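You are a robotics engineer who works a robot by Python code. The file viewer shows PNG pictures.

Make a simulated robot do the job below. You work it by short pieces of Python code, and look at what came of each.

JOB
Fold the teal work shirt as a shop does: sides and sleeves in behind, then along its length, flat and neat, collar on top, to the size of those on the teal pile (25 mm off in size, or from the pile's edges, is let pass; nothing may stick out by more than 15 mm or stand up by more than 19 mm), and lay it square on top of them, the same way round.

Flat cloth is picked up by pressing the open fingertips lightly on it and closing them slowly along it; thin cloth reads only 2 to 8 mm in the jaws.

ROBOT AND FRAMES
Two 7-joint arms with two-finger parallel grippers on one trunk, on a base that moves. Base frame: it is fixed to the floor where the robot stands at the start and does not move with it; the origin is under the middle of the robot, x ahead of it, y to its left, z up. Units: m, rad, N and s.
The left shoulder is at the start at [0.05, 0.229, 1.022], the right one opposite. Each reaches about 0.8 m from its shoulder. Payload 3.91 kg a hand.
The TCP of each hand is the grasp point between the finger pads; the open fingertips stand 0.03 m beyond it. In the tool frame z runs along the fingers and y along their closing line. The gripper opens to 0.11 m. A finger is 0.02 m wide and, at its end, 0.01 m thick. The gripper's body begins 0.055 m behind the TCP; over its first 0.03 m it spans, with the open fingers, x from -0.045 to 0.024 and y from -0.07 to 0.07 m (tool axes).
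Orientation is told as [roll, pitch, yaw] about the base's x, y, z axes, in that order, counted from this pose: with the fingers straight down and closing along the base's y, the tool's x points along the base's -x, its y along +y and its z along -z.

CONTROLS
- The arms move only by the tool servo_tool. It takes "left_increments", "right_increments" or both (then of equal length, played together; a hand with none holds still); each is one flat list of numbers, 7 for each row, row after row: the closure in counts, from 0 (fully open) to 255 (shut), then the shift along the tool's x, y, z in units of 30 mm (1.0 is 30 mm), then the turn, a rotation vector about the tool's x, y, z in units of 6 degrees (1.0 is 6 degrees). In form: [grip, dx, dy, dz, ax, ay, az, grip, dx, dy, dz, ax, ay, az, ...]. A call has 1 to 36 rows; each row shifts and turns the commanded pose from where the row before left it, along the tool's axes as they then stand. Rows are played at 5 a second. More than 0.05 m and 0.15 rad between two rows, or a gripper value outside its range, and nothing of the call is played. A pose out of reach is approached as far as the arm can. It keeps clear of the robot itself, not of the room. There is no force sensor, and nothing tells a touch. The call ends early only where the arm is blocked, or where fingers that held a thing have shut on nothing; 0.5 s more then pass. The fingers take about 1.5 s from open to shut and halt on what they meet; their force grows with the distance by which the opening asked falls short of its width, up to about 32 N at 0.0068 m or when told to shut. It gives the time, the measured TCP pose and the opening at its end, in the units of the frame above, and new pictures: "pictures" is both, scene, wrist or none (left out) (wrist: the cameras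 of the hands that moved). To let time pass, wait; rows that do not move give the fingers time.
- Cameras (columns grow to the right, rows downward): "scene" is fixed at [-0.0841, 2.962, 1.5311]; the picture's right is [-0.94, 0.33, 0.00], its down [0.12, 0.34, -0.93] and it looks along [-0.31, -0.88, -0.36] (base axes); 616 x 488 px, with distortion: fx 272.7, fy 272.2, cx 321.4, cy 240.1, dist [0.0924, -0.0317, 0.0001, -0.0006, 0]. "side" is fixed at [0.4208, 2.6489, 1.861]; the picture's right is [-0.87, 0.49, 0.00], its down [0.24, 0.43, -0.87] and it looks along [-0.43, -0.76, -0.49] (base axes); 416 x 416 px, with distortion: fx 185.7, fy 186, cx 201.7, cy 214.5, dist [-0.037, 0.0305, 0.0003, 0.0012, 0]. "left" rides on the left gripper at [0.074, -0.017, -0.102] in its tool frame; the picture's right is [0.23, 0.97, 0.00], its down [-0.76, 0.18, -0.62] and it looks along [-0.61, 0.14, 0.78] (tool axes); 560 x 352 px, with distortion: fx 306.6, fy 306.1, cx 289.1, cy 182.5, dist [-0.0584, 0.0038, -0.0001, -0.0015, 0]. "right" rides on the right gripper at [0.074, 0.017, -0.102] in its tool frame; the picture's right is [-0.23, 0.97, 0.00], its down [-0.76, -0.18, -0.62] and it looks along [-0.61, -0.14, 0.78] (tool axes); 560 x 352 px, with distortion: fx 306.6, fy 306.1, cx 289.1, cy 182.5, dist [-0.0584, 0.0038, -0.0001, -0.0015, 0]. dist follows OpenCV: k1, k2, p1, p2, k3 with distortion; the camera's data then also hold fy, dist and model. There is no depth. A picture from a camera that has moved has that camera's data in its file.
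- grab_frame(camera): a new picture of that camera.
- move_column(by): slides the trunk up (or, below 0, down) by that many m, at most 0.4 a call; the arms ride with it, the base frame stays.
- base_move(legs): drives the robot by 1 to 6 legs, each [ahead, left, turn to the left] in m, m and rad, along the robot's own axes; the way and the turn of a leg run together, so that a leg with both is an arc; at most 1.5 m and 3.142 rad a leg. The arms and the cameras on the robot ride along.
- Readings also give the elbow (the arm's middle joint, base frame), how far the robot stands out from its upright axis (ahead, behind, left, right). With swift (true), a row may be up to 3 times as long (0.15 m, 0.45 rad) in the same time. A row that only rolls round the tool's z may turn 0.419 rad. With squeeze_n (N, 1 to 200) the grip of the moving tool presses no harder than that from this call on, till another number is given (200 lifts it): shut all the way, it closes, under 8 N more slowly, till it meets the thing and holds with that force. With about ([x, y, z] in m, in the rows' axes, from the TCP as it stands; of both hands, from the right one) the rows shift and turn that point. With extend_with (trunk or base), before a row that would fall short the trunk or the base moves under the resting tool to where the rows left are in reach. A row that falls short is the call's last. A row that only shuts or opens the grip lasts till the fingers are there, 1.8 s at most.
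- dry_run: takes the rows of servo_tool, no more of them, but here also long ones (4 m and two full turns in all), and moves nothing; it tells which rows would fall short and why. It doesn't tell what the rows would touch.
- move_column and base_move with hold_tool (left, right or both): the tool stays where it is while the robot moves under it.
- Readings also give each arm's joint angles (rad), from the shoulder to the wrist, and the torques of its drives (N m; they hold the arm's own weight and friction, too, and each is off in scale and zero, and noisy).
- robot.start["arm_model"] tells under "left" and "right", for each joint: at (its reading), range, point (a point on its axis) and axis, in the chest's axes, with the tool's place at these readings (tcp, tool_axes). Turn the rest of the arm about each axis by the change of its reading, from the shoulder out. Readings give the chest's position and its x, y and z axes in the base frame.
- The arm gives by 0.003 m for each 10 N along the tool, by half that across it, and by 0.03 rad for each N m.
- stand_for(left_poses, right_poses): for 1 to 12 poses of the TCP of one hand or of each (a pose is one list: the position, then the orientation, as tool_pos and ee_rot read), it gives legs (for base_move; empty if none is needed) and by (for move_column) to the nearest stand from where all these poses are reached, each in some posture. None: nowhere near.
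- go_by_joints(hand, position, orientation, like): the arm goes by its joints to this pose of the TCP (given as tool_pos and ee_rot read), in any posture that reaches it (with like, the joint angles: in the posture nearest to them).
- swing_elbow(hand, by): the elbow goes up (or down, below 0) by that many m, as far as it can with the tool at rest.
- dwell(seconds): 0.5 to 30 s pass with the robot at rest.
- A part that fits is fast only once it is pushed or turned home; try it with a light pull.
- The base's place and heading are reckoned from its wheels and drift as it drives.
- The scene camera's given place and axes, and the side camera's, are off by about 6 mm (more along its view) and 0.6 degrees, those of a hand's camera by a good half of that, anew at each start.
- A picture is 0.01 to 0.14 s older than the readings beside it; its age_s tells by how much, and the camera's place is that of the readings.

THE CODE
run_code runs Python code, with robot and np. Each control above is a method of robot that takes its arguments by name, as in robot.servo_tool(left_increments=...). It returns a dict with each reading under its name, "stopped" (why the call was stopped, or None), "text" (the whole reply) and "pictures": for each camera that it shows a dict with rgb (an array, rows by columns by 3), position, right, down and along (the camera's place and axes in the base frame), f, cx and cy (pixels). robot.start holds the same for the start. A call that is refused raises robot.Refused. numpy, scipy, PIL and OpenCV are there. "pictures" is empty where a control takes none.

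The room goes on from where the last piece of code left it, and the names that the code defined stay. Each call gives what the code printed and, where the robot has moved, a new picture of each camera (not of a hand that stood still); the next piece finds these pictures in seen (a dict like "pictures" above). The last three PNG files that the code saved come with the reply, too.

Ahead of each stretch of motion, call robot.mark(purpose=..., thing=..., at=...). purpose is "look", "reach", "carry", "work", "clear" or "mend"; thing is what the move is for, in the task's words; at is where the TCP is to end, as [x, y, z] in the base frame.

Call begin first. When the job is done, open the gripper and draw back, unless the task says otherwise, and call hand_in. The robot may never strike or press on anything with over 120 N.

Request:
begin()

```text
The code runs in /workdir/runs/start0.
t: 0.0
left_tool_pos: [0.4097, 0.3904, 1.038]
left_ee_rot: [-0.003, 0.005, 0.001]
left_grip_width: 0.11
left_joint angles: [-0.328, 2.171, 0.539, 1.641, 2.152, -1.662, 0.358]
left_joint torques: [7.1, 7.48, 4.58, -2.81, 0.11, -0.05, -0.06]
left_elbow: [0.125, 0.4791, 1.1908]
right_tool_pos: [0.3533, 0.0022, 1.0812]
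right_ee_rot: [0.0, -0.003, -0.005]
right_grip_width: 0.11
right_joint angles: [2.276, 0.248, -1.592, 1.593, -0.885, 1.698, -1.752]
right_joint torques: [11.35, 2.12, 4.64, -2.47, 0.01, -0.03, -0.05]
right_elbow: [0.283, -0.2859, 1.2201]
trunk travel left (down, up): [-0.242, 0.261]
robot x, y, heading: [0.0039, 0.0011, 0.003]
stands out: [0.46, 0.3, 0.55, 0.34]
chest position: [-0.0, -0.0001, 1.0226]
chest axes: [[1.0, 0.0, 0.0], [0.0, 1.0, 0.0], [0.0, 0.0, 1.0]]
at 0 s; pictures: scene, right, left, side
```

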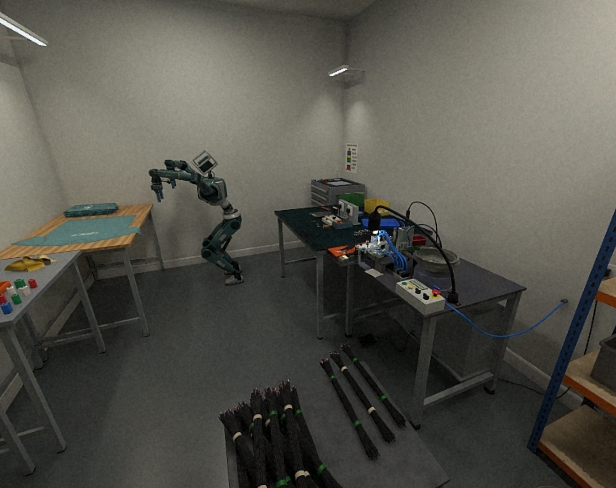

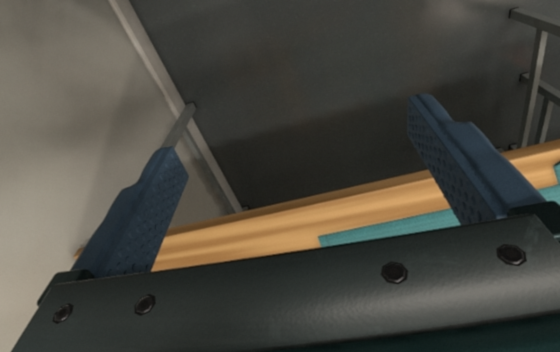

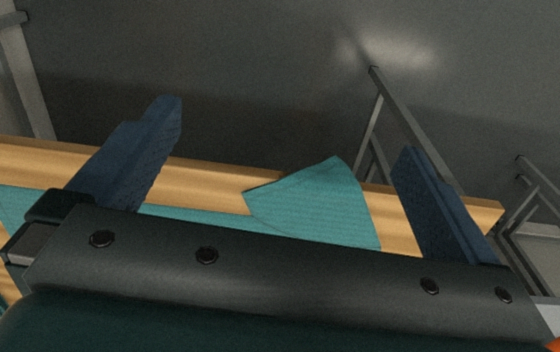

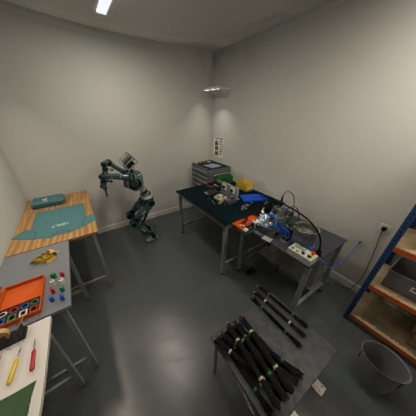

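```python
import cv2, numpy as np
from PIL import Image
S=robot.start
print(S.keys())
P=S['pictures']
for k,v in P.items(): print(k,{a:b for a,b in v.items() if a!='rgb'})
print(S['arm_model'])
im=P['scene']['rgb'][185:285,0:180]
Image.fromarray(cv2.resize(im,None,fx=7,fy=7,interpolation=cv2.INTER_CUBIC)).save('a.png')
im=P['side']['rgb'][180:270,0:120]
Image.fromarray(cv2.resize(im,None,fx=9,fy=9,interpolation=cv2.INTER_CUBIC)).save('b.png')
```

```text
dict_keys(['stopped', 'text', 't', 'left_tool_pos', 'left_ee_rot', 'left_grip_width', 'left_joint angles', 'left_joint torques', 'left_elbow', 'right_tool_pos', 'right_ee_rot', 'right_grip_width', 'right_joint angles', 'right_joint torques', 'right_elbow', 'trunk travel left (down, up)', 'robot x, y, heading', 'stands out', 'chest position', 'chest axes', 'pictures', 'arm_model'])
scene {'position': array([-0.0841,  2.962 ,  1.5311]), 'right': array([-0.9426,  0.334 ,  0.    ]), 'down': array([ 0.1215,  0.343 , -0.9314]), 'along': array([-0.3111, -0.878 , -0.3639]), 'f': 272.7, 'cx': 321.4, 'cy': 240.1, 'fy': 272.2, 'dist': array([ 0.0924, -0.0317,  0.0001, -0.0006,  0.    ]), 'model': 'radial', 'age_s': 0.102}
right {'position': array([0.2799, 0.0197, 1.1826]), 'right': array([2.322e-01, 9.727e-01, 1.000e-04]), 'down': array([ 0.7594, -0.1814,  0.6248]), 'along': array([ 0.6078, -0.145 , -0.7808]), 'f': 306.6, 'cx': 289.1, 'cy': 182.5, 'fy': 306.1, 'dist': array([-0.0584,  0.0038, -0.0001, -0.0015,  0.    ]), 'model': 'radial', 'age_s': 0.127}
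left {'position': array([0.3359, 0.3728, 1.1405]), 'right': array([-0.2292,  0.9733, -0.0019]), 'down': array([0.7646, 0.1813, 0.6185]), 'along': array([ 0.6023,  0.1403, -0.7859]), 'f': 306.6, 'cx': 289.1, 'cy': 182.5, 'fy': 306.1, 'dist': array([-0.0584,  0.0038, -0.0001, -0.0015,  0.    ]), 'model': 'radial', 'age_s': 0.113}
side {'position': array([0.4208, 2.6489, 1.861 ]), 'right': array([-0.8702,  0.4927,  0.    ]), 'down': array([ 0.2415,  0.4266, -0.8716]), 'along': array([-0.4294, -0.7585, -0.4902]), 'f': 185.7, 'cx': 201.7, 'cy': 214.5, 'fy': 186.0, 'dist': array([-0.037 ,  0.0305,  0.0003,  0.0012,  0.    ]), 'model': 'radial', 'age_s': 0.101}
{'left': {'at': [-0.32777, 2.17189, 0.53913, 1.64009, 2.15112, -1.66138, 0.35814], 'range': [[-1.15192, 2.96706], [-0.40143, 2.56563], [-2.56563, 2.56563], [0.03491, 2.51327], [-2.86234, 2.86234], [-2.00713, 2.00713], [-3.00197, 3.00197]], 'point': [[0.05, 0.1646, 0.0], [0.05, 0.229, 0.0], [0.0669, 0.3057, 0.0498], [0.1254, 0.4789, 0.1685], [0.22, 0.4616, 0.1877], [0.4105, 0.3909, 0.2055], [0.4103, 0.3907, 0.1505]], 'axis': [[0.0, -1.0, 0.0], [0.9467, 0.0, -0.322], [-0.1821, -0.8247, -0.5354], [0.2581, 0.4853, -0.8354], [-0.9339, 0.3467, -0.0871], [-0.3484, -0.9373, 0.0042], [0.0045, 0.0028, 1.0]], 'slides': [False, False, False, False, False, False, False], 'tcp': [0.4097, 0.3904, 0.0155], 'tool_axes': [[-1.0, -0.0022, 0.0045], [-0.0022, 1.0, -0.0028], [-0.0045, -0.0028, -1.0]]}, 'right': {'at': [2.27521, 0.24801, -1.59139, 1.59383, -0.88418, 1.69908, -1.75214], 'range': [[-1.15192, 2.96706], [-0.40143, 2.56563], [-2.56563, 2.56563], [0.03491, 2.51327], [-2.86234, 2.86234], [-2.00713, 2.00713], [-3.00197, 3.00197]], 'point': [[0.05, -0.1646, 0.0], [0.05, -0.229, 0.0], [0.1187, -0.2518, 0.0584], [0.283, -0.2857, 0.1975],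 [0.3155, -0.1966, 0.2224], [0.3529, 0.0022, 0.2487], [0.353, 0.0022, 0.1937]], 'axis': [[0.0, -1.0, 0.0], [0.6476, 0.0, -0.762], [0.7387, -0.2456, 0.6278], [-0.6436, 0.02, 0.7651], [0.1833, 0.9746, 0.1287], [-0.9827, 0.1853, -0.0029], [0.003, 0.0002, -1.0]], 'slides': [False, False, False, False, False, False, False], 'tcp': [0.3534, 0.0022, 0.0587], 'tool_axes': [[-1.0, 0.005, -0.003], [0.005, 1.0, 0.0003], [0.003, 0.0002, -1.0]]}}
at 0 s; pictures: a.png, b.png
```

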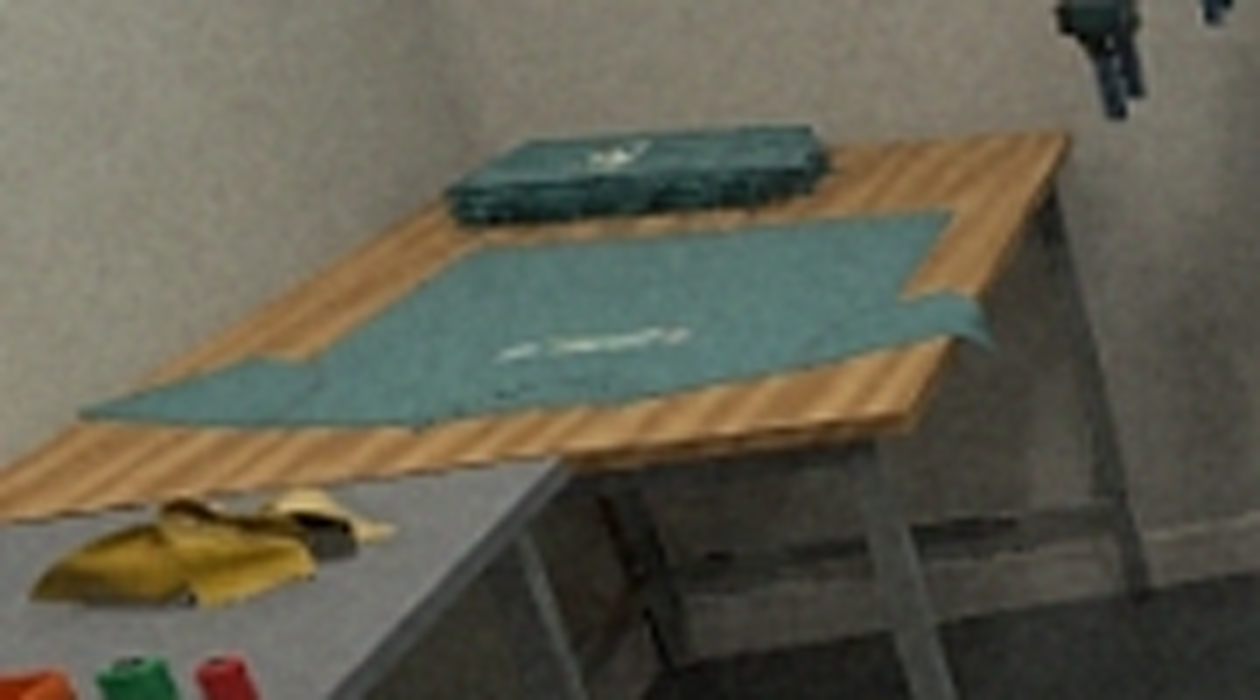

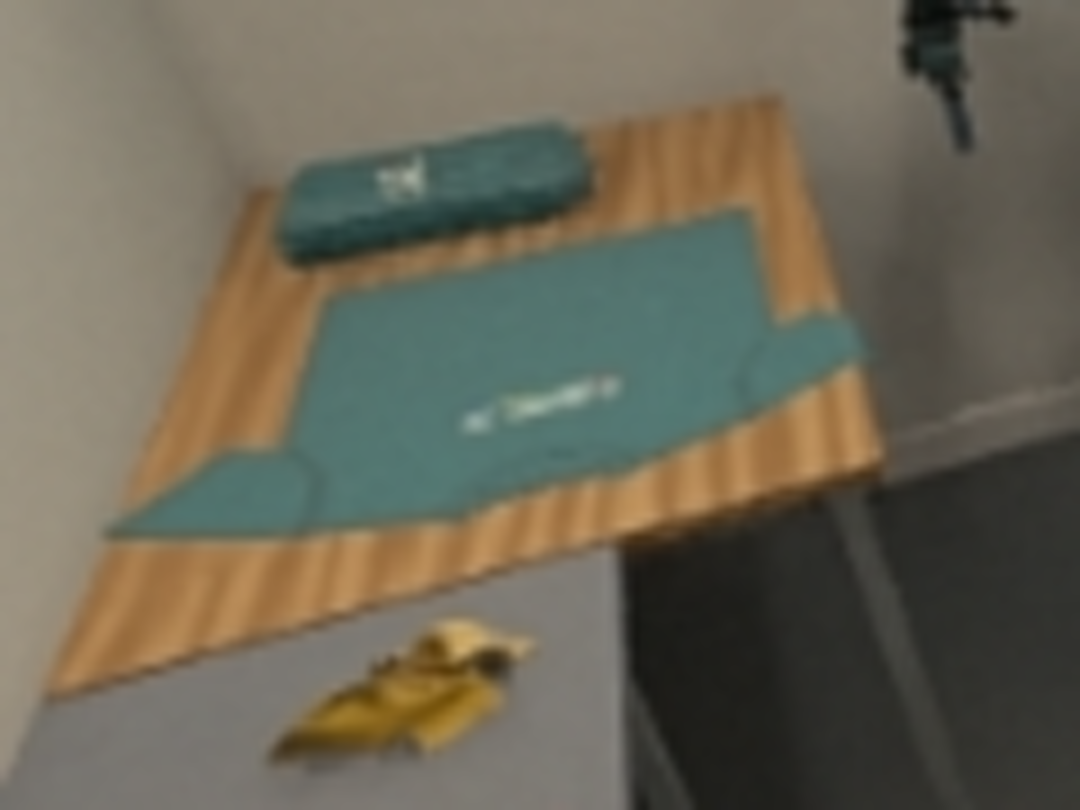

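```python
def grab(c):
    r=robot.grab_frame(camera=c)
    return r['pictures'][c] if 'pictures' in r else r
def avg(c,n=8):
    ps=[grab(c) for _ in range(n)]
    p=dict(ps[-1]); p['rgb']=np.mean([q['rgb'].astype(float) for q in ps],0).round().astype(np.uint8); return p
def K(p): return np.array([[p['f'],0,p['cx']],[0,p['fy'],p['cy']],[0,0,1.]])
def Rm(p): return np.array([p['right'],p['down'],p['along']])
def ray(p,uv):
    n=cv2.undistortPointsIter(np.array(uv,float).reshape(-1,1,2),K(p),np.array(p['dist'],float),None,None,(3,50,1e-9)).reshape(-1,2)
    d=np.c_[n,np.ones(len(n))]@Rm(p)
    return d/np.linalg.norm(d,axis=1)[:,None]
def onz(p,uv,z):
    d=ray(p,uv); t=(z-p['position'][2])/d[:,2]
    return p['position']+d*t[:,None]
def proj(p,X):
    X=np.array(X,float).reshape(-1,3); c=(X-p['position'])@Rm(p).T
    x=c[:,0]/c[:,2]; y=c[:,1]/c[:,2]; k1,k2,p1,p2,k3=p['dist']; r2=x*x+y*y
    g=1+k1*r2+k2*r2*r2
    u=p['f']*(x*g+2*p1*x*y+p2*(r2+2*x*x))+p['cx']; v=p['fy']*(y*g+p1*(r2+2*y*y)+2*p2*x*y)+p['cy']
    bad=(c[:,2]<=0.01)|(r2>2.5); u[bad]=-1e3; v[bad]=-1e3
    return np.c_[u,v]
def tri(obs):
    A=np.zeros((3,3));b=np.zeros(3)
    for p,uv in obs:
        d=ray(p,[uv])[0]; M=np.eye(3)-np.outer(d,d); A+=M;b+=M@p['position']
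    X=np.linalg.solve(A,b)
    return X,[np.round(proj(p,X)[0]-uv,1) for p,uv in obs]
def ortho(p,z,x0,x1,y0,y1,res=0.001,grid=0.05,name=None):
    # picture: up=+x, right=-y
    xs=np.arange(x1,x0,-res); ys=np.arange(y1,y0,-res)
    Xg,Yg=np.meshgrid(xs,ys,indexing='ij')
    uv=proj(p,np.c_[Xg.ravel(),Yg.ravel(),np.full(Xg.size,z)]).astype(np.float32)
    im=cv2.remap(p['rgb'],uv[:,0].reshape(Xg.shape),uv[:,1].reshape(Xg.shape),cv2.INTER_CUBIC)
    if grid: im=drawgrid(im,x0,x1,y0,y1,res,grid)
    if name: Image.fromarray(im).save(name)
    return im
def drawgrid(im,x0,x1,y0,y1,res,grid):
    im=im.copy(); ov=im.copy()
    for x in np.arange(np.ceil(x0/grid)*grid,x1,grid):
        r=int(round((x1-x)/res)); cv2.line(ov,(0,r),(im.shape[1],r),(255,255,255),1); cv2.putText(im,'%.2f'%x,(2,r-2),0,0.4,(255,255,0),1);cv2.putText(ov,'%.2f'%x,(2,r-2),0,0.4,(255,255,0),1)
    for y in np.arange(np.ceil(y0/grid)*grid,y1,grid):
        c=int(round((y1-y)/res)); cv2.line(ov,(c,0),(c,im.shape[0]),(255,255,255),1); cv2.putText(im,'%.2f'%y,(c+2,12),0,0.4,(255,255,0),1);cv2.putText(ov,'%.2f'%y,(c+2,12),0,0.4,(255,255,0),1)
    return cv2.addWeighted(im,0.8,ov,0.2,0)
np.set_printoptions(precision=4,suppress=True)
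sc0=avg('scene'); sd0=avg('side'); L0=avg('left',3); R0=avg('right',3)
im=sc0['rgb'][185:285,0:180]
Image.fromarray(cv2.resize(im,None,fx=7,fy=7,interpolation=cv2.INTER_CUBIC)).save('a.png')
im=sd0['rgb'][180:270,0:120]
Image.fromarray(cv2.resize(im,None,fx=9,fy=9,interpolation=cv2.INTER_CUBIC)).save('b.png')
a=lambda u,v:((u+.5)/7-.5,(v+.5)/7-.5+185)
b=lambda u,v:((u+.5)/9-.5,(v+.5)/9-.5+180)
print('table near right',tri([(sc0,a(1070,132)),(sd0,b(780,95)),(R0,(76,250))]))
print('table near left',tri([(sc0,a(912,412)),(sd0,b(885,462)),(L0,(503,203))]))
print('hem near',tri([(sc0,a(955,210)),(sd0,b(750,207)),(R0,(318,236))]))
print('hem far',tri([(sc0,a(475,250)),(sd0,b(328,297))]))
print('sleeve far',tri([(sc0,a(78,413)),(sd0,b(105,532))]))
print('armpit near',tri([(sc0,a(900,300)),(sd0,b(778,322)),(L0,(250,215))]))
```

```text
table near right (array([ 0.663 , -0.5334,  0.7876]), [array([-0.5, -0.9]), array([0.5, 0.8]), array([-2. ,  1.5])])
table near left (array([0.5716, 0.775 , 0.79  ]), [array([-0.5, -0.5]), array([0.9, 0.3]), array([-2.2,  2.2])])
hem near (array([ 0.7068, -0.0295,  0.8016]), [array([-0.9, -1.1]), array([0.4, 0.6]), array([-1.2, -2.1])])
hem far (array([ 1.231 , -0.1082,  0.7634]), [array([ 0.1, -0.1]), array([-0.1,  0.1])])
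sleeve far (array([1.3239, 0.4731, 0.7748]), [array([ 0.4, -0.3]), array([-0.2,  0.3])])
armpit near (array([0.6716, 0.3868, 0.802 ]), [array([-1. , -1.2]), array([0.8, 0.8]), array([-1.7, -0.1])])
at 0 s; pictures: a.png, b.png
```

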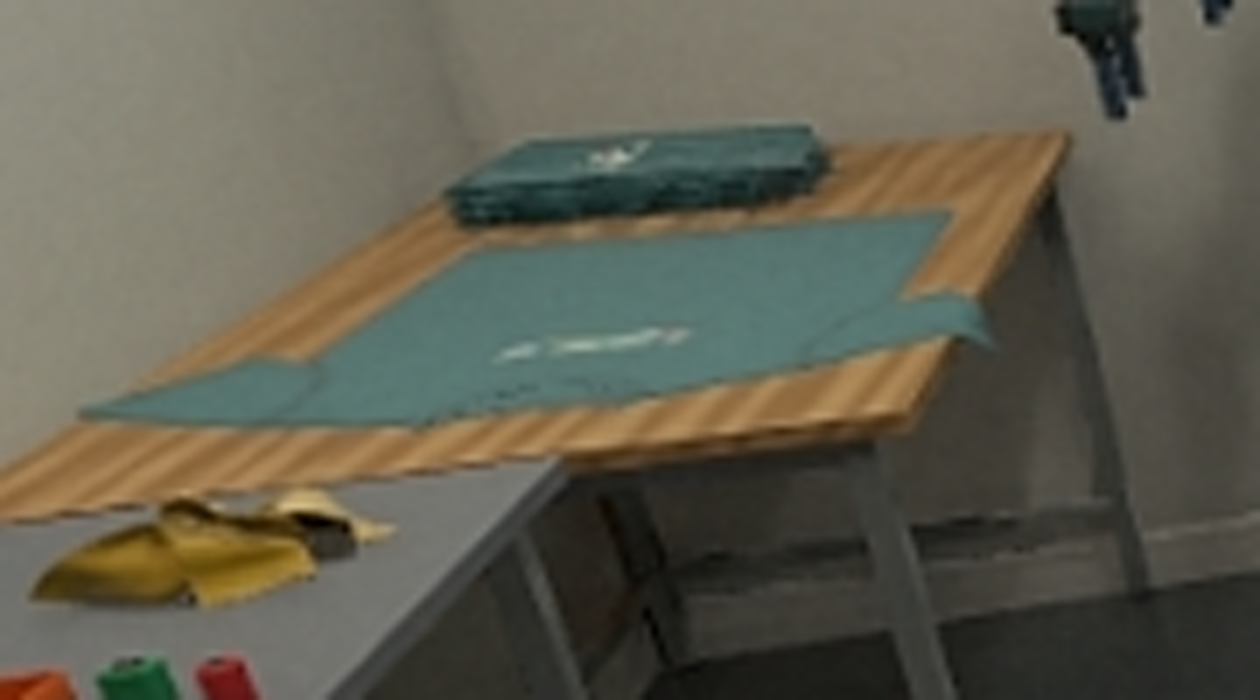

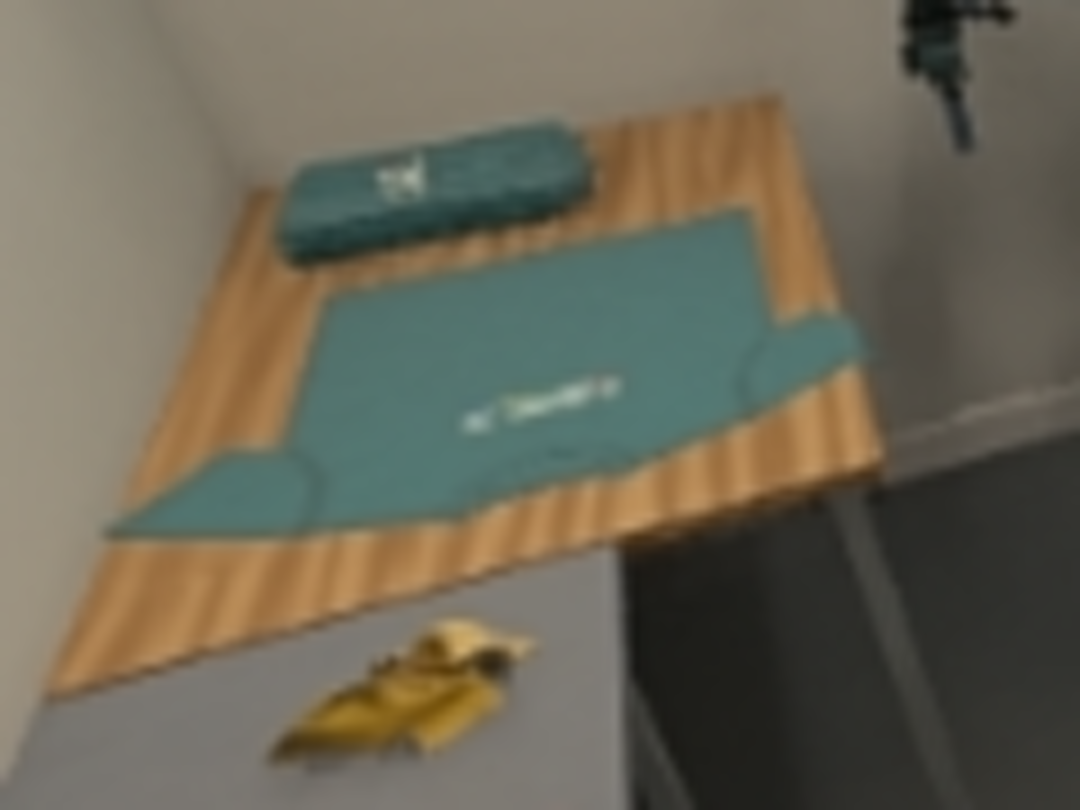

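```python
ortho(sc0,0.79,0.45,1.5,-0.65,0.9,res=0.00125,grid=0.1,name='a.png')
ortho(sd0,0.79,0.45,1.5,-0.65,0.9,res=0.00125,grid=0.1,name='b.png')
A=ortho(L0,0.79,0.45,1.0,-0.65,0.9,res=0.00125,grid=0.1);B=ortho(R0,0.79,0.45,1.0,-0.65,0.9,res=0.00125,grid=0.1)
Image.fromarray(np.vstack([A,B])).save('c.png')
```

```text
at 0 s; pictures: a.png, b.png, c.png
```

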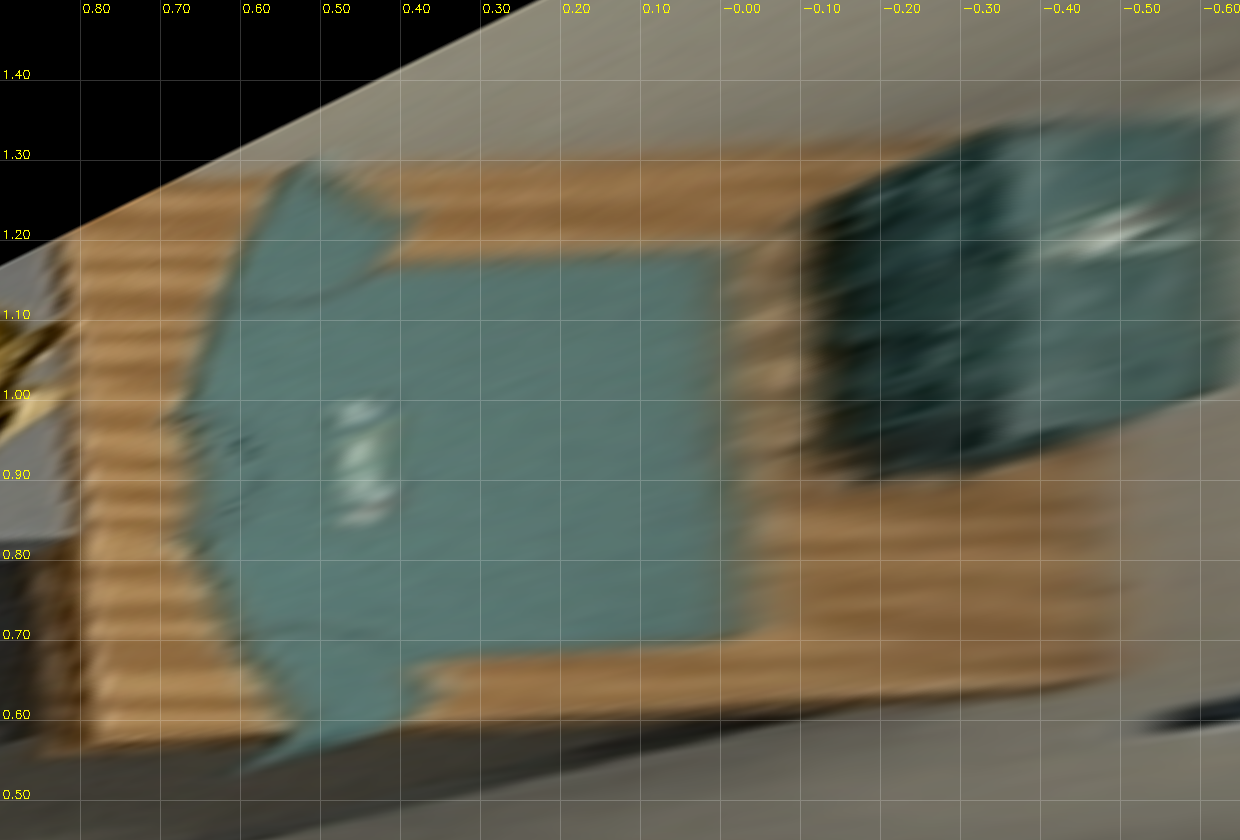

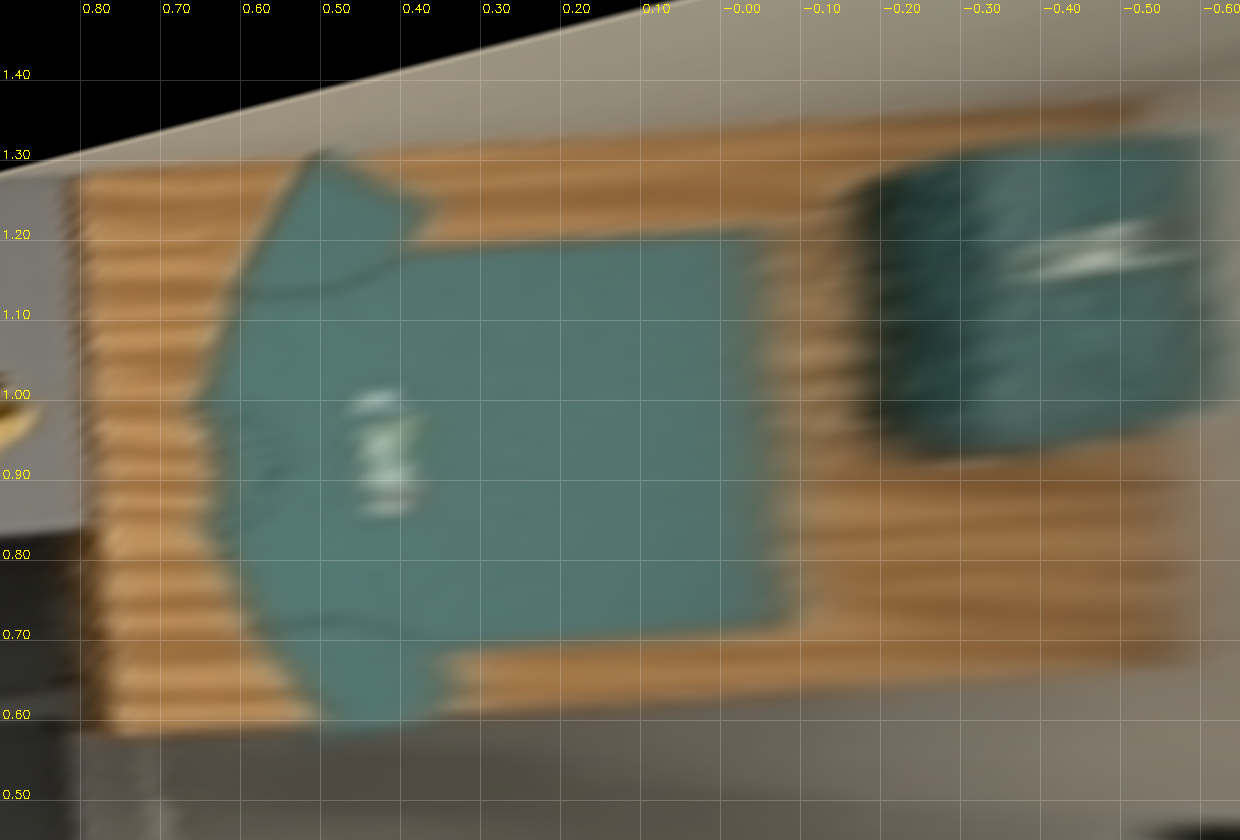

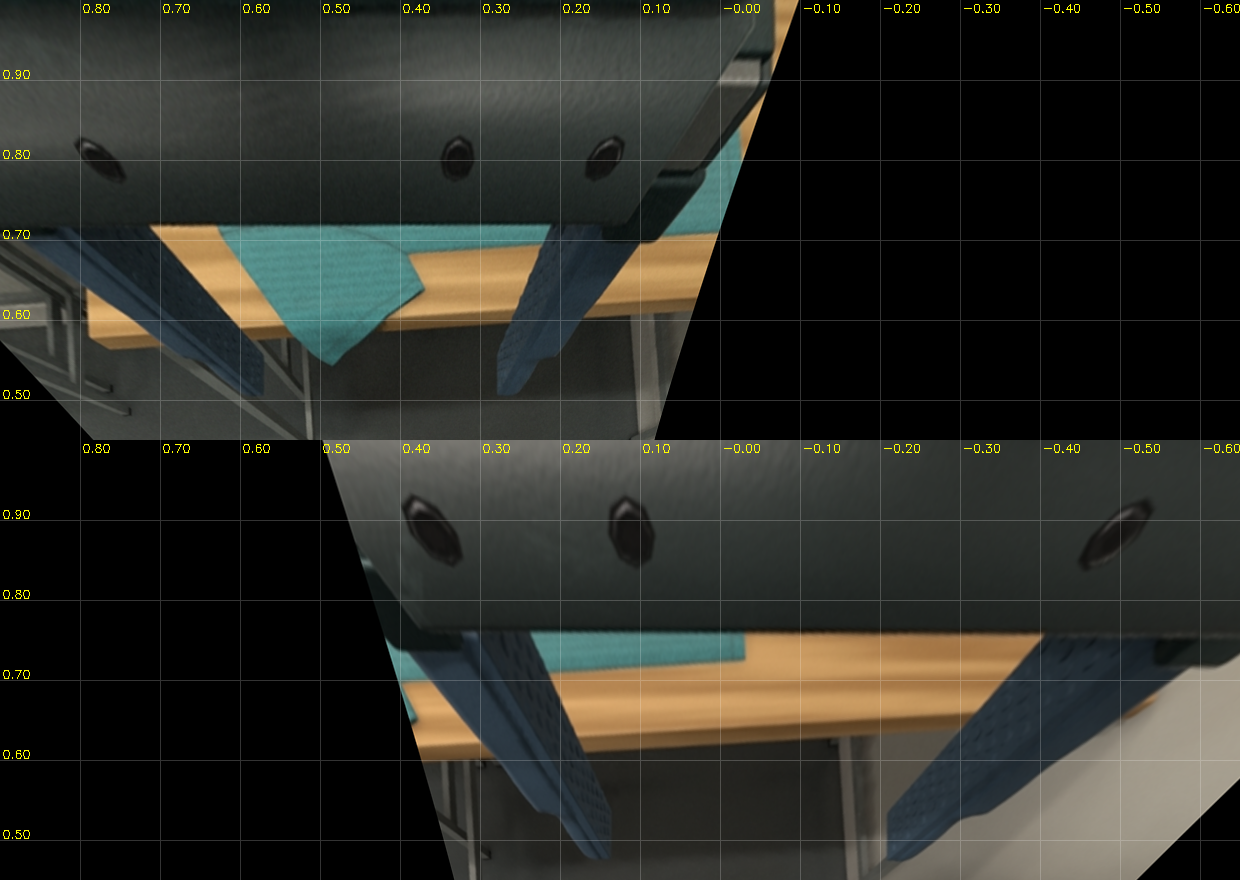

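```python
im=sc0['rgb'][135:345,60:270]
Image.fromarray(cv2.resize(im,None,fx=5,fy=5,interpolation=cv2.INTER_CUBIC)).save('a.png')
im=sd0['rgb'][140:300,30:190]
Image.fromarray(cv2.resize(im,None,fx=6,fy=6,interpolation=cv2.INTER_CUBIC)).save('b.png')
Image.fromarray(cv2.resize(L0['rgb'][130:280,200:420],None,fx=5,fy=5,interpolation=cv2.INTER_CUBIC)).save('c.png')
for pit in (0,-0.4,-0.8):
  for x in (1.17,1.28):
    try:
        r=robot.stand_for(left_poses=[[x,0.5,0.82,0,pit,0]],right_poses=[[1.18,0.03,0.82,0,pit,0]])
        print(pit,x,r['text'] if isinstance(r,dict) else r)
    except Exception as e: print(e)
```

```text
0 1.17 legs: None
by: None
0 1.28 legs: None
by: None
-0.4 1.17 legs: None
by: None
-0.4 1.28 legs: None
by: None
-0.8 1.17 legs: [[0.45, 0.225, 0.0]]
by: -0.1
-0.8 1.28 legs: None
by: None
at 0 s; pictures: scene, side, a.png, b.png, c.png
```

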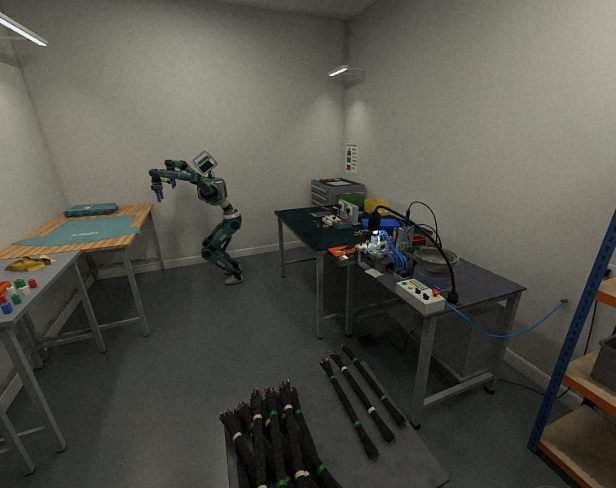

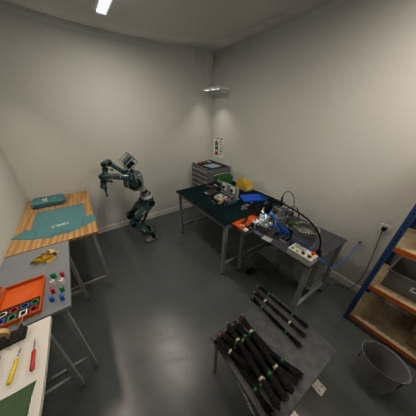

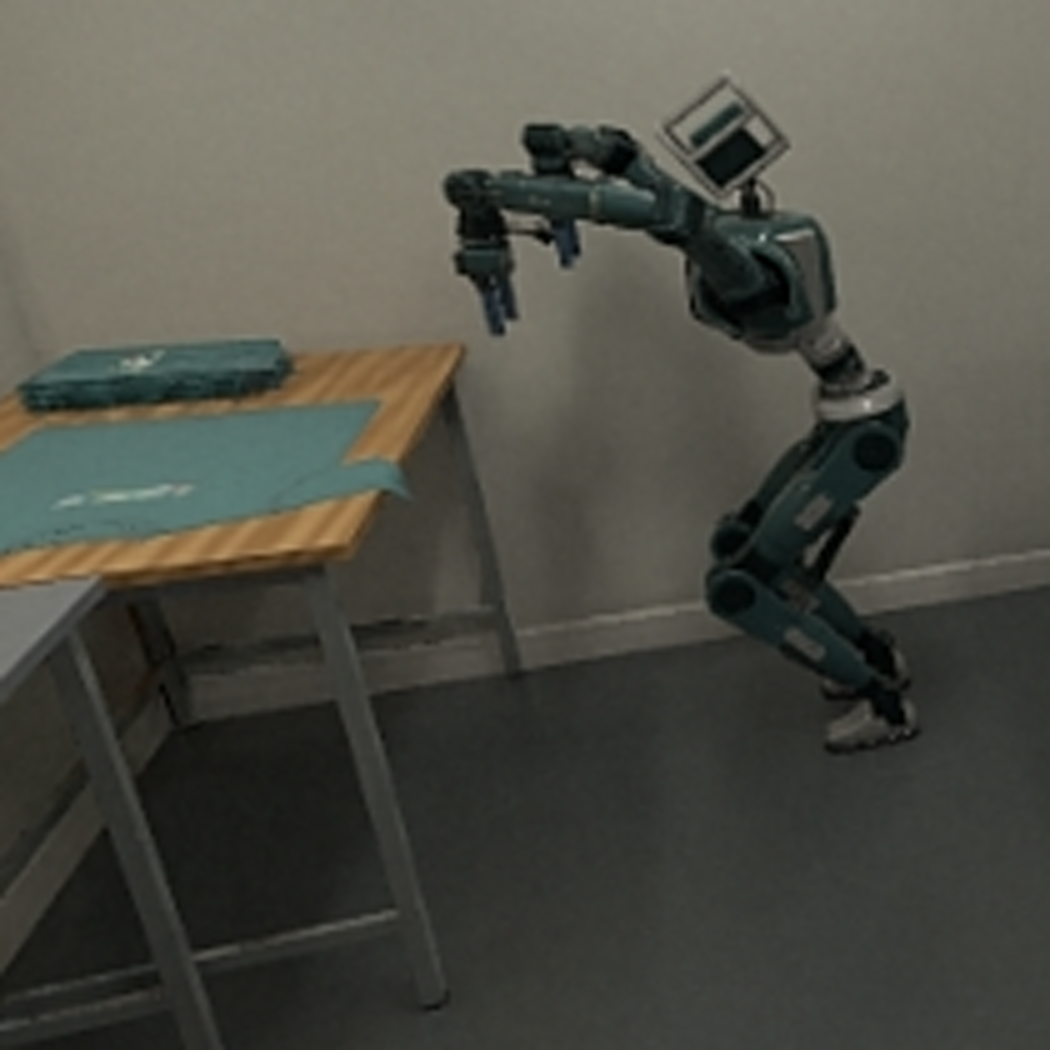

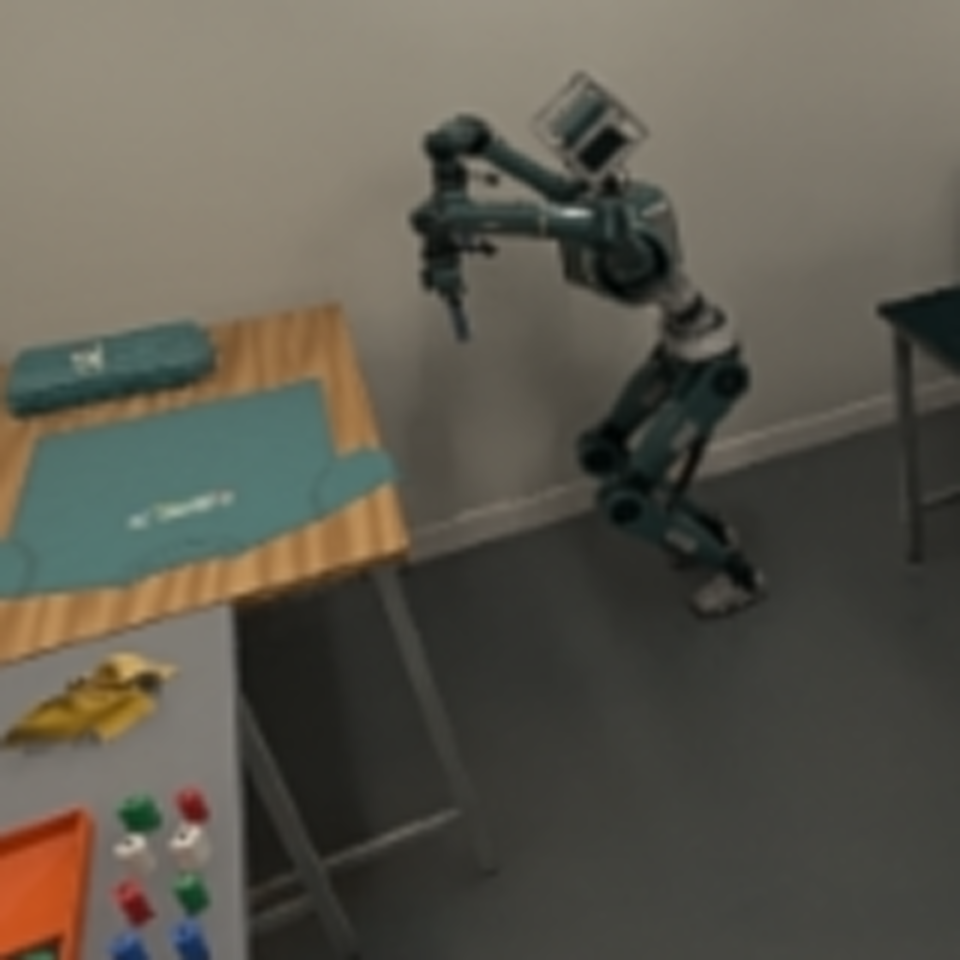

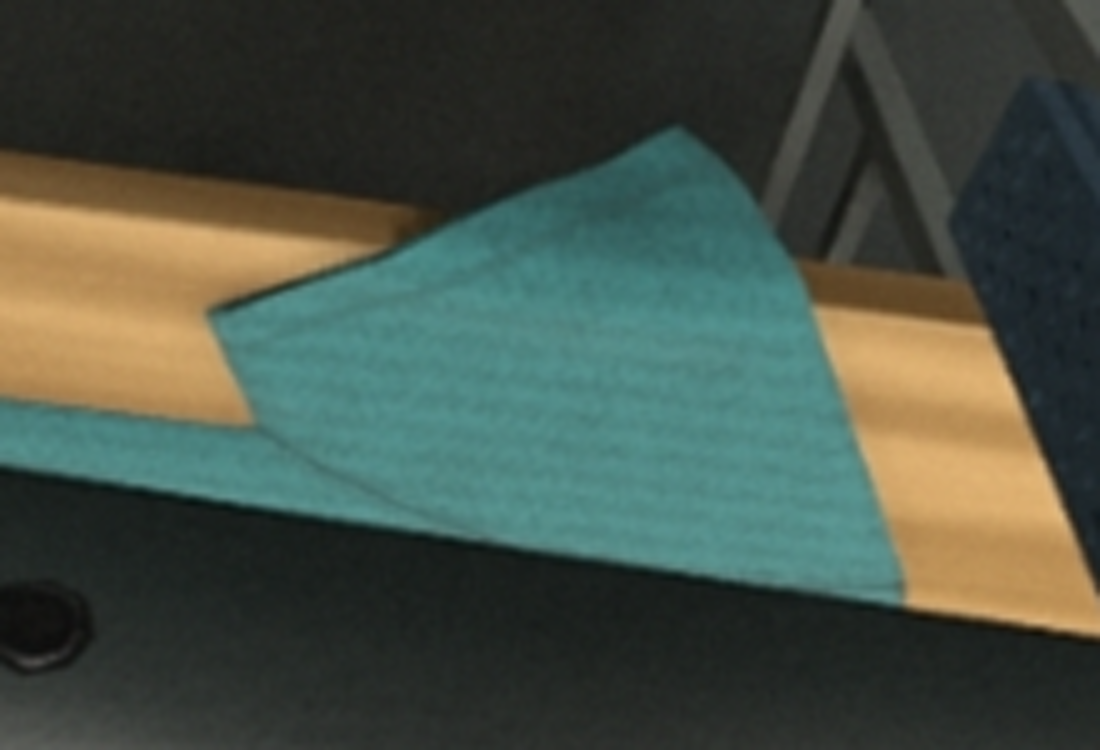

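```python
from scipy.spatial.transform import Rotation as Ro, Slerp
def ony(p,uv,y):
    d=ray(p,[uv])[0]; return p['position']+d*(y-p['position'][1])/d[1]
a=lambda u,v:((u+.5)/5-.5+60,(v+.5)/5-.5+135)
for n,uv,y in [('knee',(705,595),0.11),('toe',(825,740),0.11),('chest front low',(692,312),0.0),('chest bottom',(770,352),0.05),('pelvis front',(815,410),0.0),('thigh top',(810,440),0.1),('L fingertip',(497,333),0.445),('L wrist',(465,188),0.39),('head front',(660,130),0)]:
    print(n,ony(sc0,a(*uv),y))
R0m=np.diag([-1.,1,-1])
def rpy2R(r): return Ro.from_euler('xyz',r).as_matrix()@R0m
def R2rpy(R): return Ro.from_matrix(R@R0m).as_euler('xyz')
ST=dict(robot.start)
def upd(r):
    for k,v in r.items():
        if k not in('pictures',): ST[k]=v
    return r
def pose(h): return np.array(ST[h+'_tool_pos'],float),rpy2R(ST[h+'_ee_rot'])
AM=robot.start['arm_model']
def fk(h,q):
    m=AM[h]; R=np.eye(3); t=np.zeros(3); pts=[]
    for i in range(7):
        ax=np.array(m['axis'][i]); ax=ax/np.linalg.norm(ax); p=np.array(m['point'][i])
        pts.append(R@p+t)
        Ri=Ro.from_rotvec(ax*(q[i]-m['at'][i])).as_matrix()
        t=t+R@(p-Ri@p); R=R@Ri
    return R@np.array(m['tcp'])+t, R@np.array(m['tool_axes']).T, np.array(pts)
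p,R,pts=fk('left',AM['left']['at']); print(np.linalg.norm(pts[3]-pts[1]),np.linalg.norm(pts[5]-pts[3]),np.linalg.norm(p-pts[5]))
for q3 in (0.035,0.3,0.6):
    q=list(AM['left']['at']); q[3]=q3; p,R,pts=fk('left',q); print(q3,np.linalg.norm(pts[5]-pts[1]))
import inspect
print([m for m in dir(robot) if not m.startswith('_')])
```

```text
knee [0.2141 0.11   0.3716]
toe [ 0.0301  0.11   -0.0049]
chest front low [0.1583 0.     0.9296]
chest bottom [0.0279 0.05   0.8511]
pelvis front [-0.0385  0.      0.7105]
thigh top [-0.0227  0.1     0.6765]
L fingertip [0.4044 0.445  1.0034]
L wrist [0.4118 0.39   1.2229]
head front [0.1563 0.     1.2731]
0.3106886222570759 0.3006576292063782 0.19000234209082792
0.035 0.6106455332055951
0.3 0.6091598677855257
0.6 0.5946030125645473
['Refused', 'start']
at 0 s; pictures: none, as the robot has not moved
```

```python
GR={'left':0,'right':0}
def g_of(w): return float(np.clip(255*(1-w/0.11),0,255))
def rows_from(p0,R0,seq):
    out=[];p,R=p0,R0
    for (q,Q,g) in seq:
        d=R.T@(np.array(q)-p)/0.03; w=Ro.from_matrix(R.T@Q).as_rotvec()/np.radians(6)
        out+= [int(round(g))]+[float(x) for x in d]+[float(x) for x in w]; p,R=np.array(q),Q
    return out
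def ease(n):
    t=np.arange(1,n+1)/n
    return 0.5*t+0.5*(3*t*t-2*t**3)
def line(p0,R0,g0,p1,R1,g1,n,e=True):
    s=Slerp([0,1],Ro.from_matrix([R0,R1])); ts=ease(n) if e else np.arange(1,n+1)/n
    return [(np.array(p0)+(np.array(p1)-np.array(p0))*t,s(min(t,1)).as_matrix(),g0+(g1-g0)*t) for t in ts]
def play(L=None,R=None,dry=False,pictures='none',start=None,**kw):
    a={}
    for h,s in(('left',L),('right',R)):
        if s is not None:
            p0,R0=(start[h] if start and h in start else pose(h)); a[h+'_increments']=rows_from(p0,R0,s)
    if dry:
        r=robot.dry_run(**a); print(r['text']); return r
    r=upd(robot.servo_tool(pictures=pictures,**a,**kw))
    for h,s in(('left',L),('right',R)):
        if s is not None:
            GR[h]=s[-1][2]; p,Rr=pose(h); CMD[h]=(np.array(s[-1][0]),s[-1][1])
            print(h,'pos',p,'err',np.round(p-s[-1][0],4),'rot',np.round(ST[h+'_ee_rot'],3),'w',ST[h+'_grip_width'],'elbow',ST[h+'_elbow'])
    print('t',r['t'],'stopped',r['stopped'],'chest',ST['chest position'])
    return r
CMD={}
Rd=rpy2R([0,0,0])
Ls=line(*pose('left'),0,[0.30,0.27,1.30],Rd,0,10)
Rs=line(*pose('right'),0,[0.30,-0.30,1.30],Rd,0,10)
play(Ls,Rs,dry=True)
```

```text
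left hand would fall short: row 8, 9, 10 (row 8: joint 2, 6 at its end (1 is at the shoulder); short by 0.023 m and 0.0 rad; the last pose is in reach with the trunk moved by 0.1 m; with extend_with the robot looks for a place from which the rows are in reach)
right hand would fall short: row 7, 8, 9, 10 (row 7: joint 1, 6 at its end (1 is at the shoulder); short by 0.008 m and 0.0 rad; the last pose is in reach with the trunk moved by 0.1 m; with extend_with the robot looks for a place from which the rows are in reach)
at 0 s; pictures: scene, side
```

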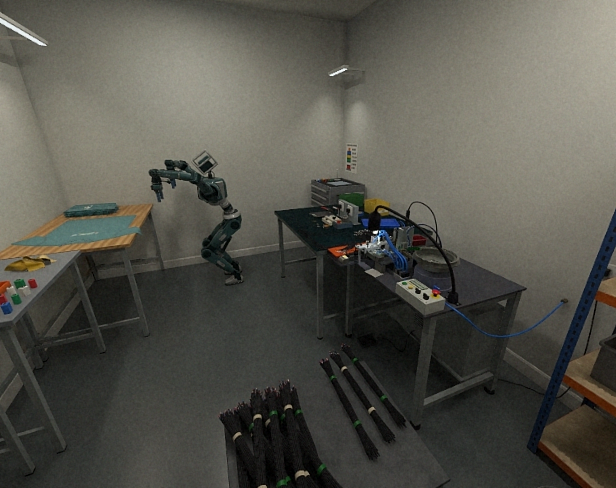

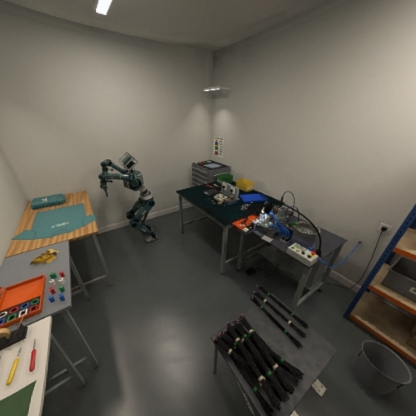

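```python
robot.mark(purpose="reach",thing="teal work shirt",at=[0.72,0.55,1.27])
r=upd(robot.move_column(by=0.1)); print(r['text'])
Ls=line(*pose('left'),0,[0.31,0.27,1.27],Rd,0,9)
Rs=line(*pose('right'),0,[0.31,-0.30,1.27],Rd,0,9)
r=play(Ls,Rs,dry=True)
if 'fall short' not in r['text'] or 'no row' in r['text'].lower():
    play(Ls,Rs)
    L1=avg('left',3);R1=avg('right',3); sc1=avg('scene',4); sd1=avg('side',4)
```

```text
t: 1.8
left_tool_pos: [0.4098, 0.3904, 1.1367]
left_ee_rot: [-0.003, 0.005, 0.001]
left_grip_width: 0.11
left_joint angles: [-0.33, 2.169, 0.541, 1.642, 2.149, -1.662, 0.36]
left_joint torques: [7.59, 8.11, 4.74, -3.1, 0.22, -0.14, -0.11]
left_elbow: [0.126, 0.4791, 1.29]
right_tool_pos: [0.3539, 0.0019, 1.1805]
right_ee_rot: [0.0, -0.003, -0.005]
right_grip_width: 0.11
right_joint angles: [2.272, 0.25, -1.59, 1.595, -0.887, 1.7, -1.751]
right_joint torques: [11.81, 1.8, 4.94, -2.71, 0.11, 0.06, -0.07]
right_elbow: [0.2827, -0.2859, 1.3188]
trunk travel left (down, up): [-0.342, 0.161]
robot x, y, heading: [0.0039, 0.0011, 0.003]
stands out: [0.46, 0.3, 0.55, 0.34]
chest position: [0.0002, 0.0001, 1.122]
chest axes: [[1.0, 0.0, -0.0002], [0.0, 1.0, -0.0001], [0.0002, 0.0001, 1.0]]
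every row is in reach
left pos [0.3096 0.2701 1.2711] err [-0.0004  0.0001  0.0011] rot [0.    0.002 0.002] w 0.11 elbow [0.08, 0.4319, 1.3551]
right pos [ 0.3092 -0.3     1.2712] err [-0.0008  0.      0.0012] rot [ 0.004  0.    -0.002] w 0.11 elbow [0.1001, -0.464, 1.3191]
t 4.1 stopped None chest [0.0001, 0.0002, 1.1217]
at 4 s; pictures: scene, right, left, side
```

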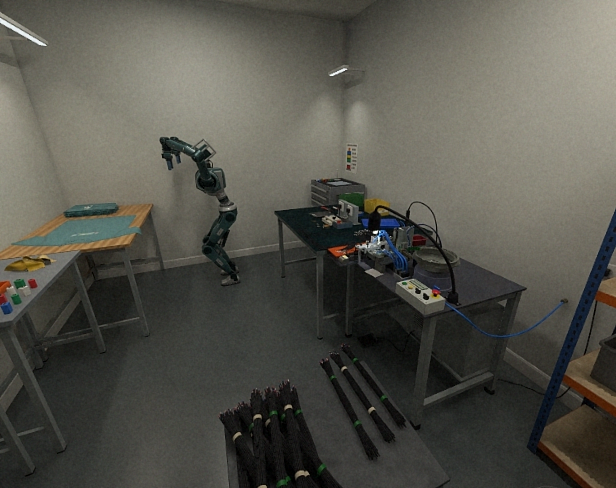

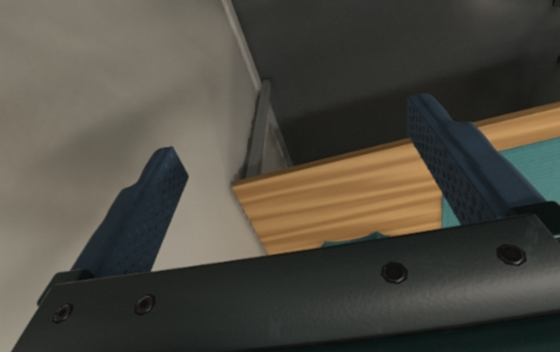

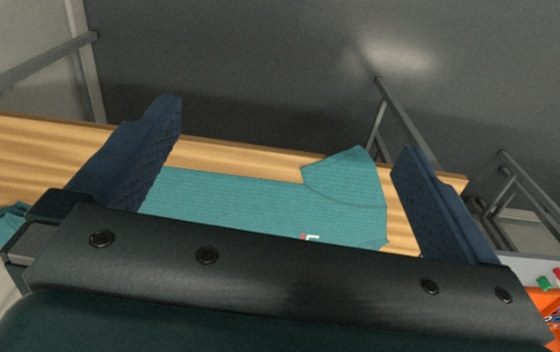

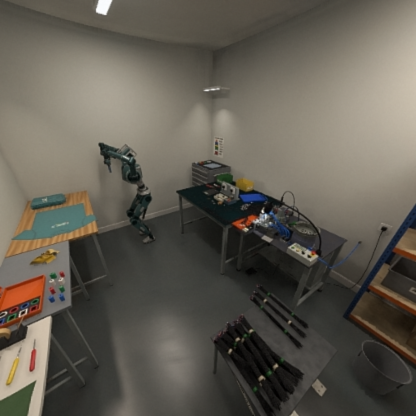

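```python
im=sc1['rgb'][125:295,140:270]
big=cv2.resize(im,None,fx=6,fy=6,interpolation=cv2.INTER_CUBIC)
for x in (-0.1,0,0.1,0.2,0.3):
    uv=proj(sc1,[[x,0.0,z] for z in np.linspace(0,1.3,20)]); uv=((uv-[140,125])+.5)*6-.5
    cv2.polylines(big,[uv.astype(np.int32)],False,(255,255,0) if x==0 else (255,0,0),1)
for z in (0.7,0.79,0.9,1.0):
    uv=proj(sc1,[[x,0.0,z] for x in np.linspace(-.2,.4,20)]); uv=((uv-[140,125])+.5)*6-.5
    cv2.polylines(big,[uv.astype(np.int32)],False,(0,255,0),1)
Image.fromarray(big).save('a.png')
print('corner L',tri([(L0,(503,203)),(L1,(467,177))]))
print('sleeve corner',tri([(L0,(241.5,192.5)),(L1,(300,167.5))]))
print('corner R',tri([(R0,(76,250)),(R1,(231,184))]))
```

```text
corner L (array([0.5724, 0.7848, 0.7817]), [array([-0.2,  0.2]), array([ 0.1, -0.1])])
sleeve corner (array([0.6273, 0.3702, 0.8031]), [array([-0.2, -0.5]), array([0.1, 0.3])])
corner R (array([ 0.6621, -0.5287,  0.7855]), [array([0.1, 0.1]), array([-0. , -0.1])])
at 4 s; pictures: a.png
```

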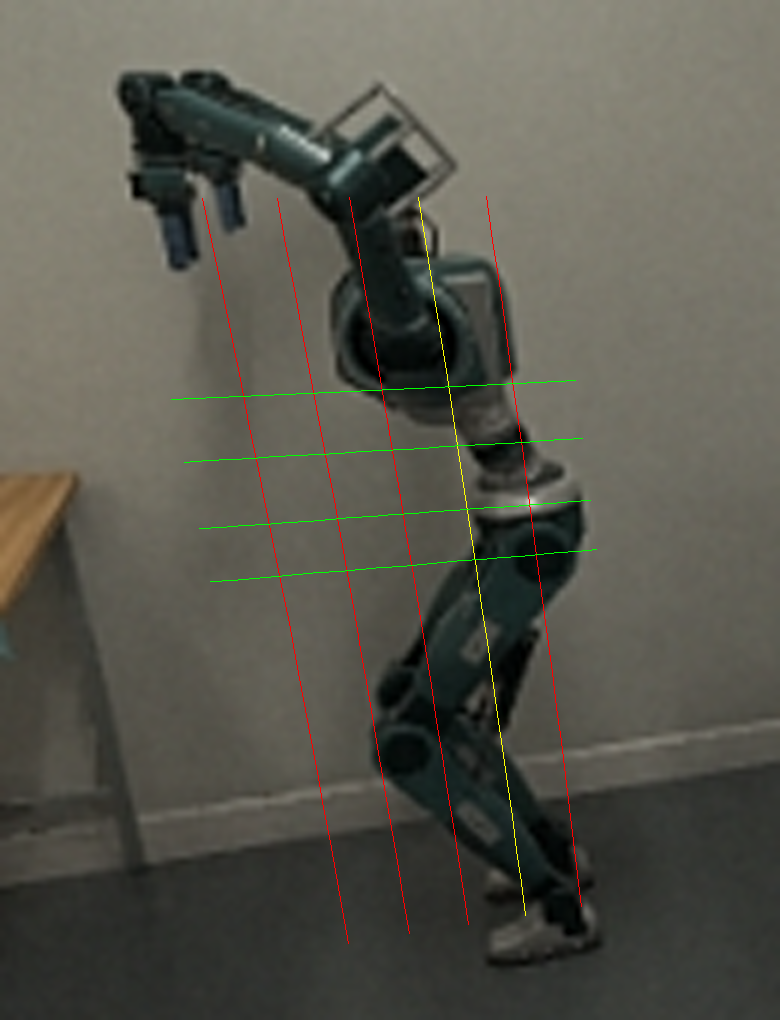

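```python
def leg_to(x,y,th):
    x0,y0,t0=ST['robot x, y, heading']; d=np.array([x-x0,y-y0]); c,s=np.cos(t0),np.sin(t0)
    d=np.array([c*d[0]+s*d[1],-s*d[0]+c*d[1]]); t=th-t0
    if abs(t)>1e-6:
        V=np.array([[np.sin(t)/t,-(1-np.cos(t))/t],[(1-np.cos(t))/t,np.sin(t)/t]]); d=np.linalg.solve(V,d)
    return [float(d[0]),float(d[1]),float(t)]
robot.mark(purpose="reach",thing="teal work shirt",at=[0.77,0.55,1.27])
r=upd(robot.base_move(legs=[leg_to(0.48,0.255,0.07)])); print(r['text'])
L2=avg('left',4);R2=avg('right',4); sc2=avg('scene',4); sd2=avg('side',4)
Image.fromarray(cv2.resize(L2['rgb'],None,fx=2.5,fy=2.5,interpolation=cv2.INTER_CUBIC)).save('a.png')
Image.fromarray(cv2.resize(R2['rgb'],None,fx=2.5,fy=2.5,interpolation=cv2.INTER_CUBIC)).save('b.png')
```

```text
t: 7.5
left_tool_pos: [0.777, 0.5472, 1.2708]
left_ee_rot: [-0.002, 0.002, 0.063]
left_grip_width: 0.11
left_joint angles: [-0.065, 2.386, 0.733, 1.716, 2.525, -1.878, 0.658]
left_joint torques: [4.55, 4.84, 2.69, -3.93, 0.12, -0.04, -0.06]
left_elbow: [0.5379, 0.695, 1.3551]
right_tool_pos: [0.8108, -0.0216, 1.2708]
right_ee_rot: [0.002, 0.0, 0.058]
right_grip_width: 0.11
right_joint angles: [2.95, 0.909, -2.204, 1.702, -0.744, 2.012, -2.423]
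right_joint torques: [6.65, -5.77, 3.68, -2.45, 0.01, -0.03, -0.06]
right_elbow: [0.6119, -0.198, 1.3191]
trunk travel left (down, up): [-0.342, 0.161]
robot x, y, heading: [0.4872, 0.2618, 0.063]
stands out: [0.36, 0.3, 0.51, 0.54]
chest position: [0.4839, 0.259, 1.122]
chest axes: [[0.9982, 0.0602, -0.0002], [-0.0602, 0.9982, -0.0002], [0.0002, 0.0002, 1.0]]
at 8 s; pictures: scene, right, left, side, a.png, b.png
```

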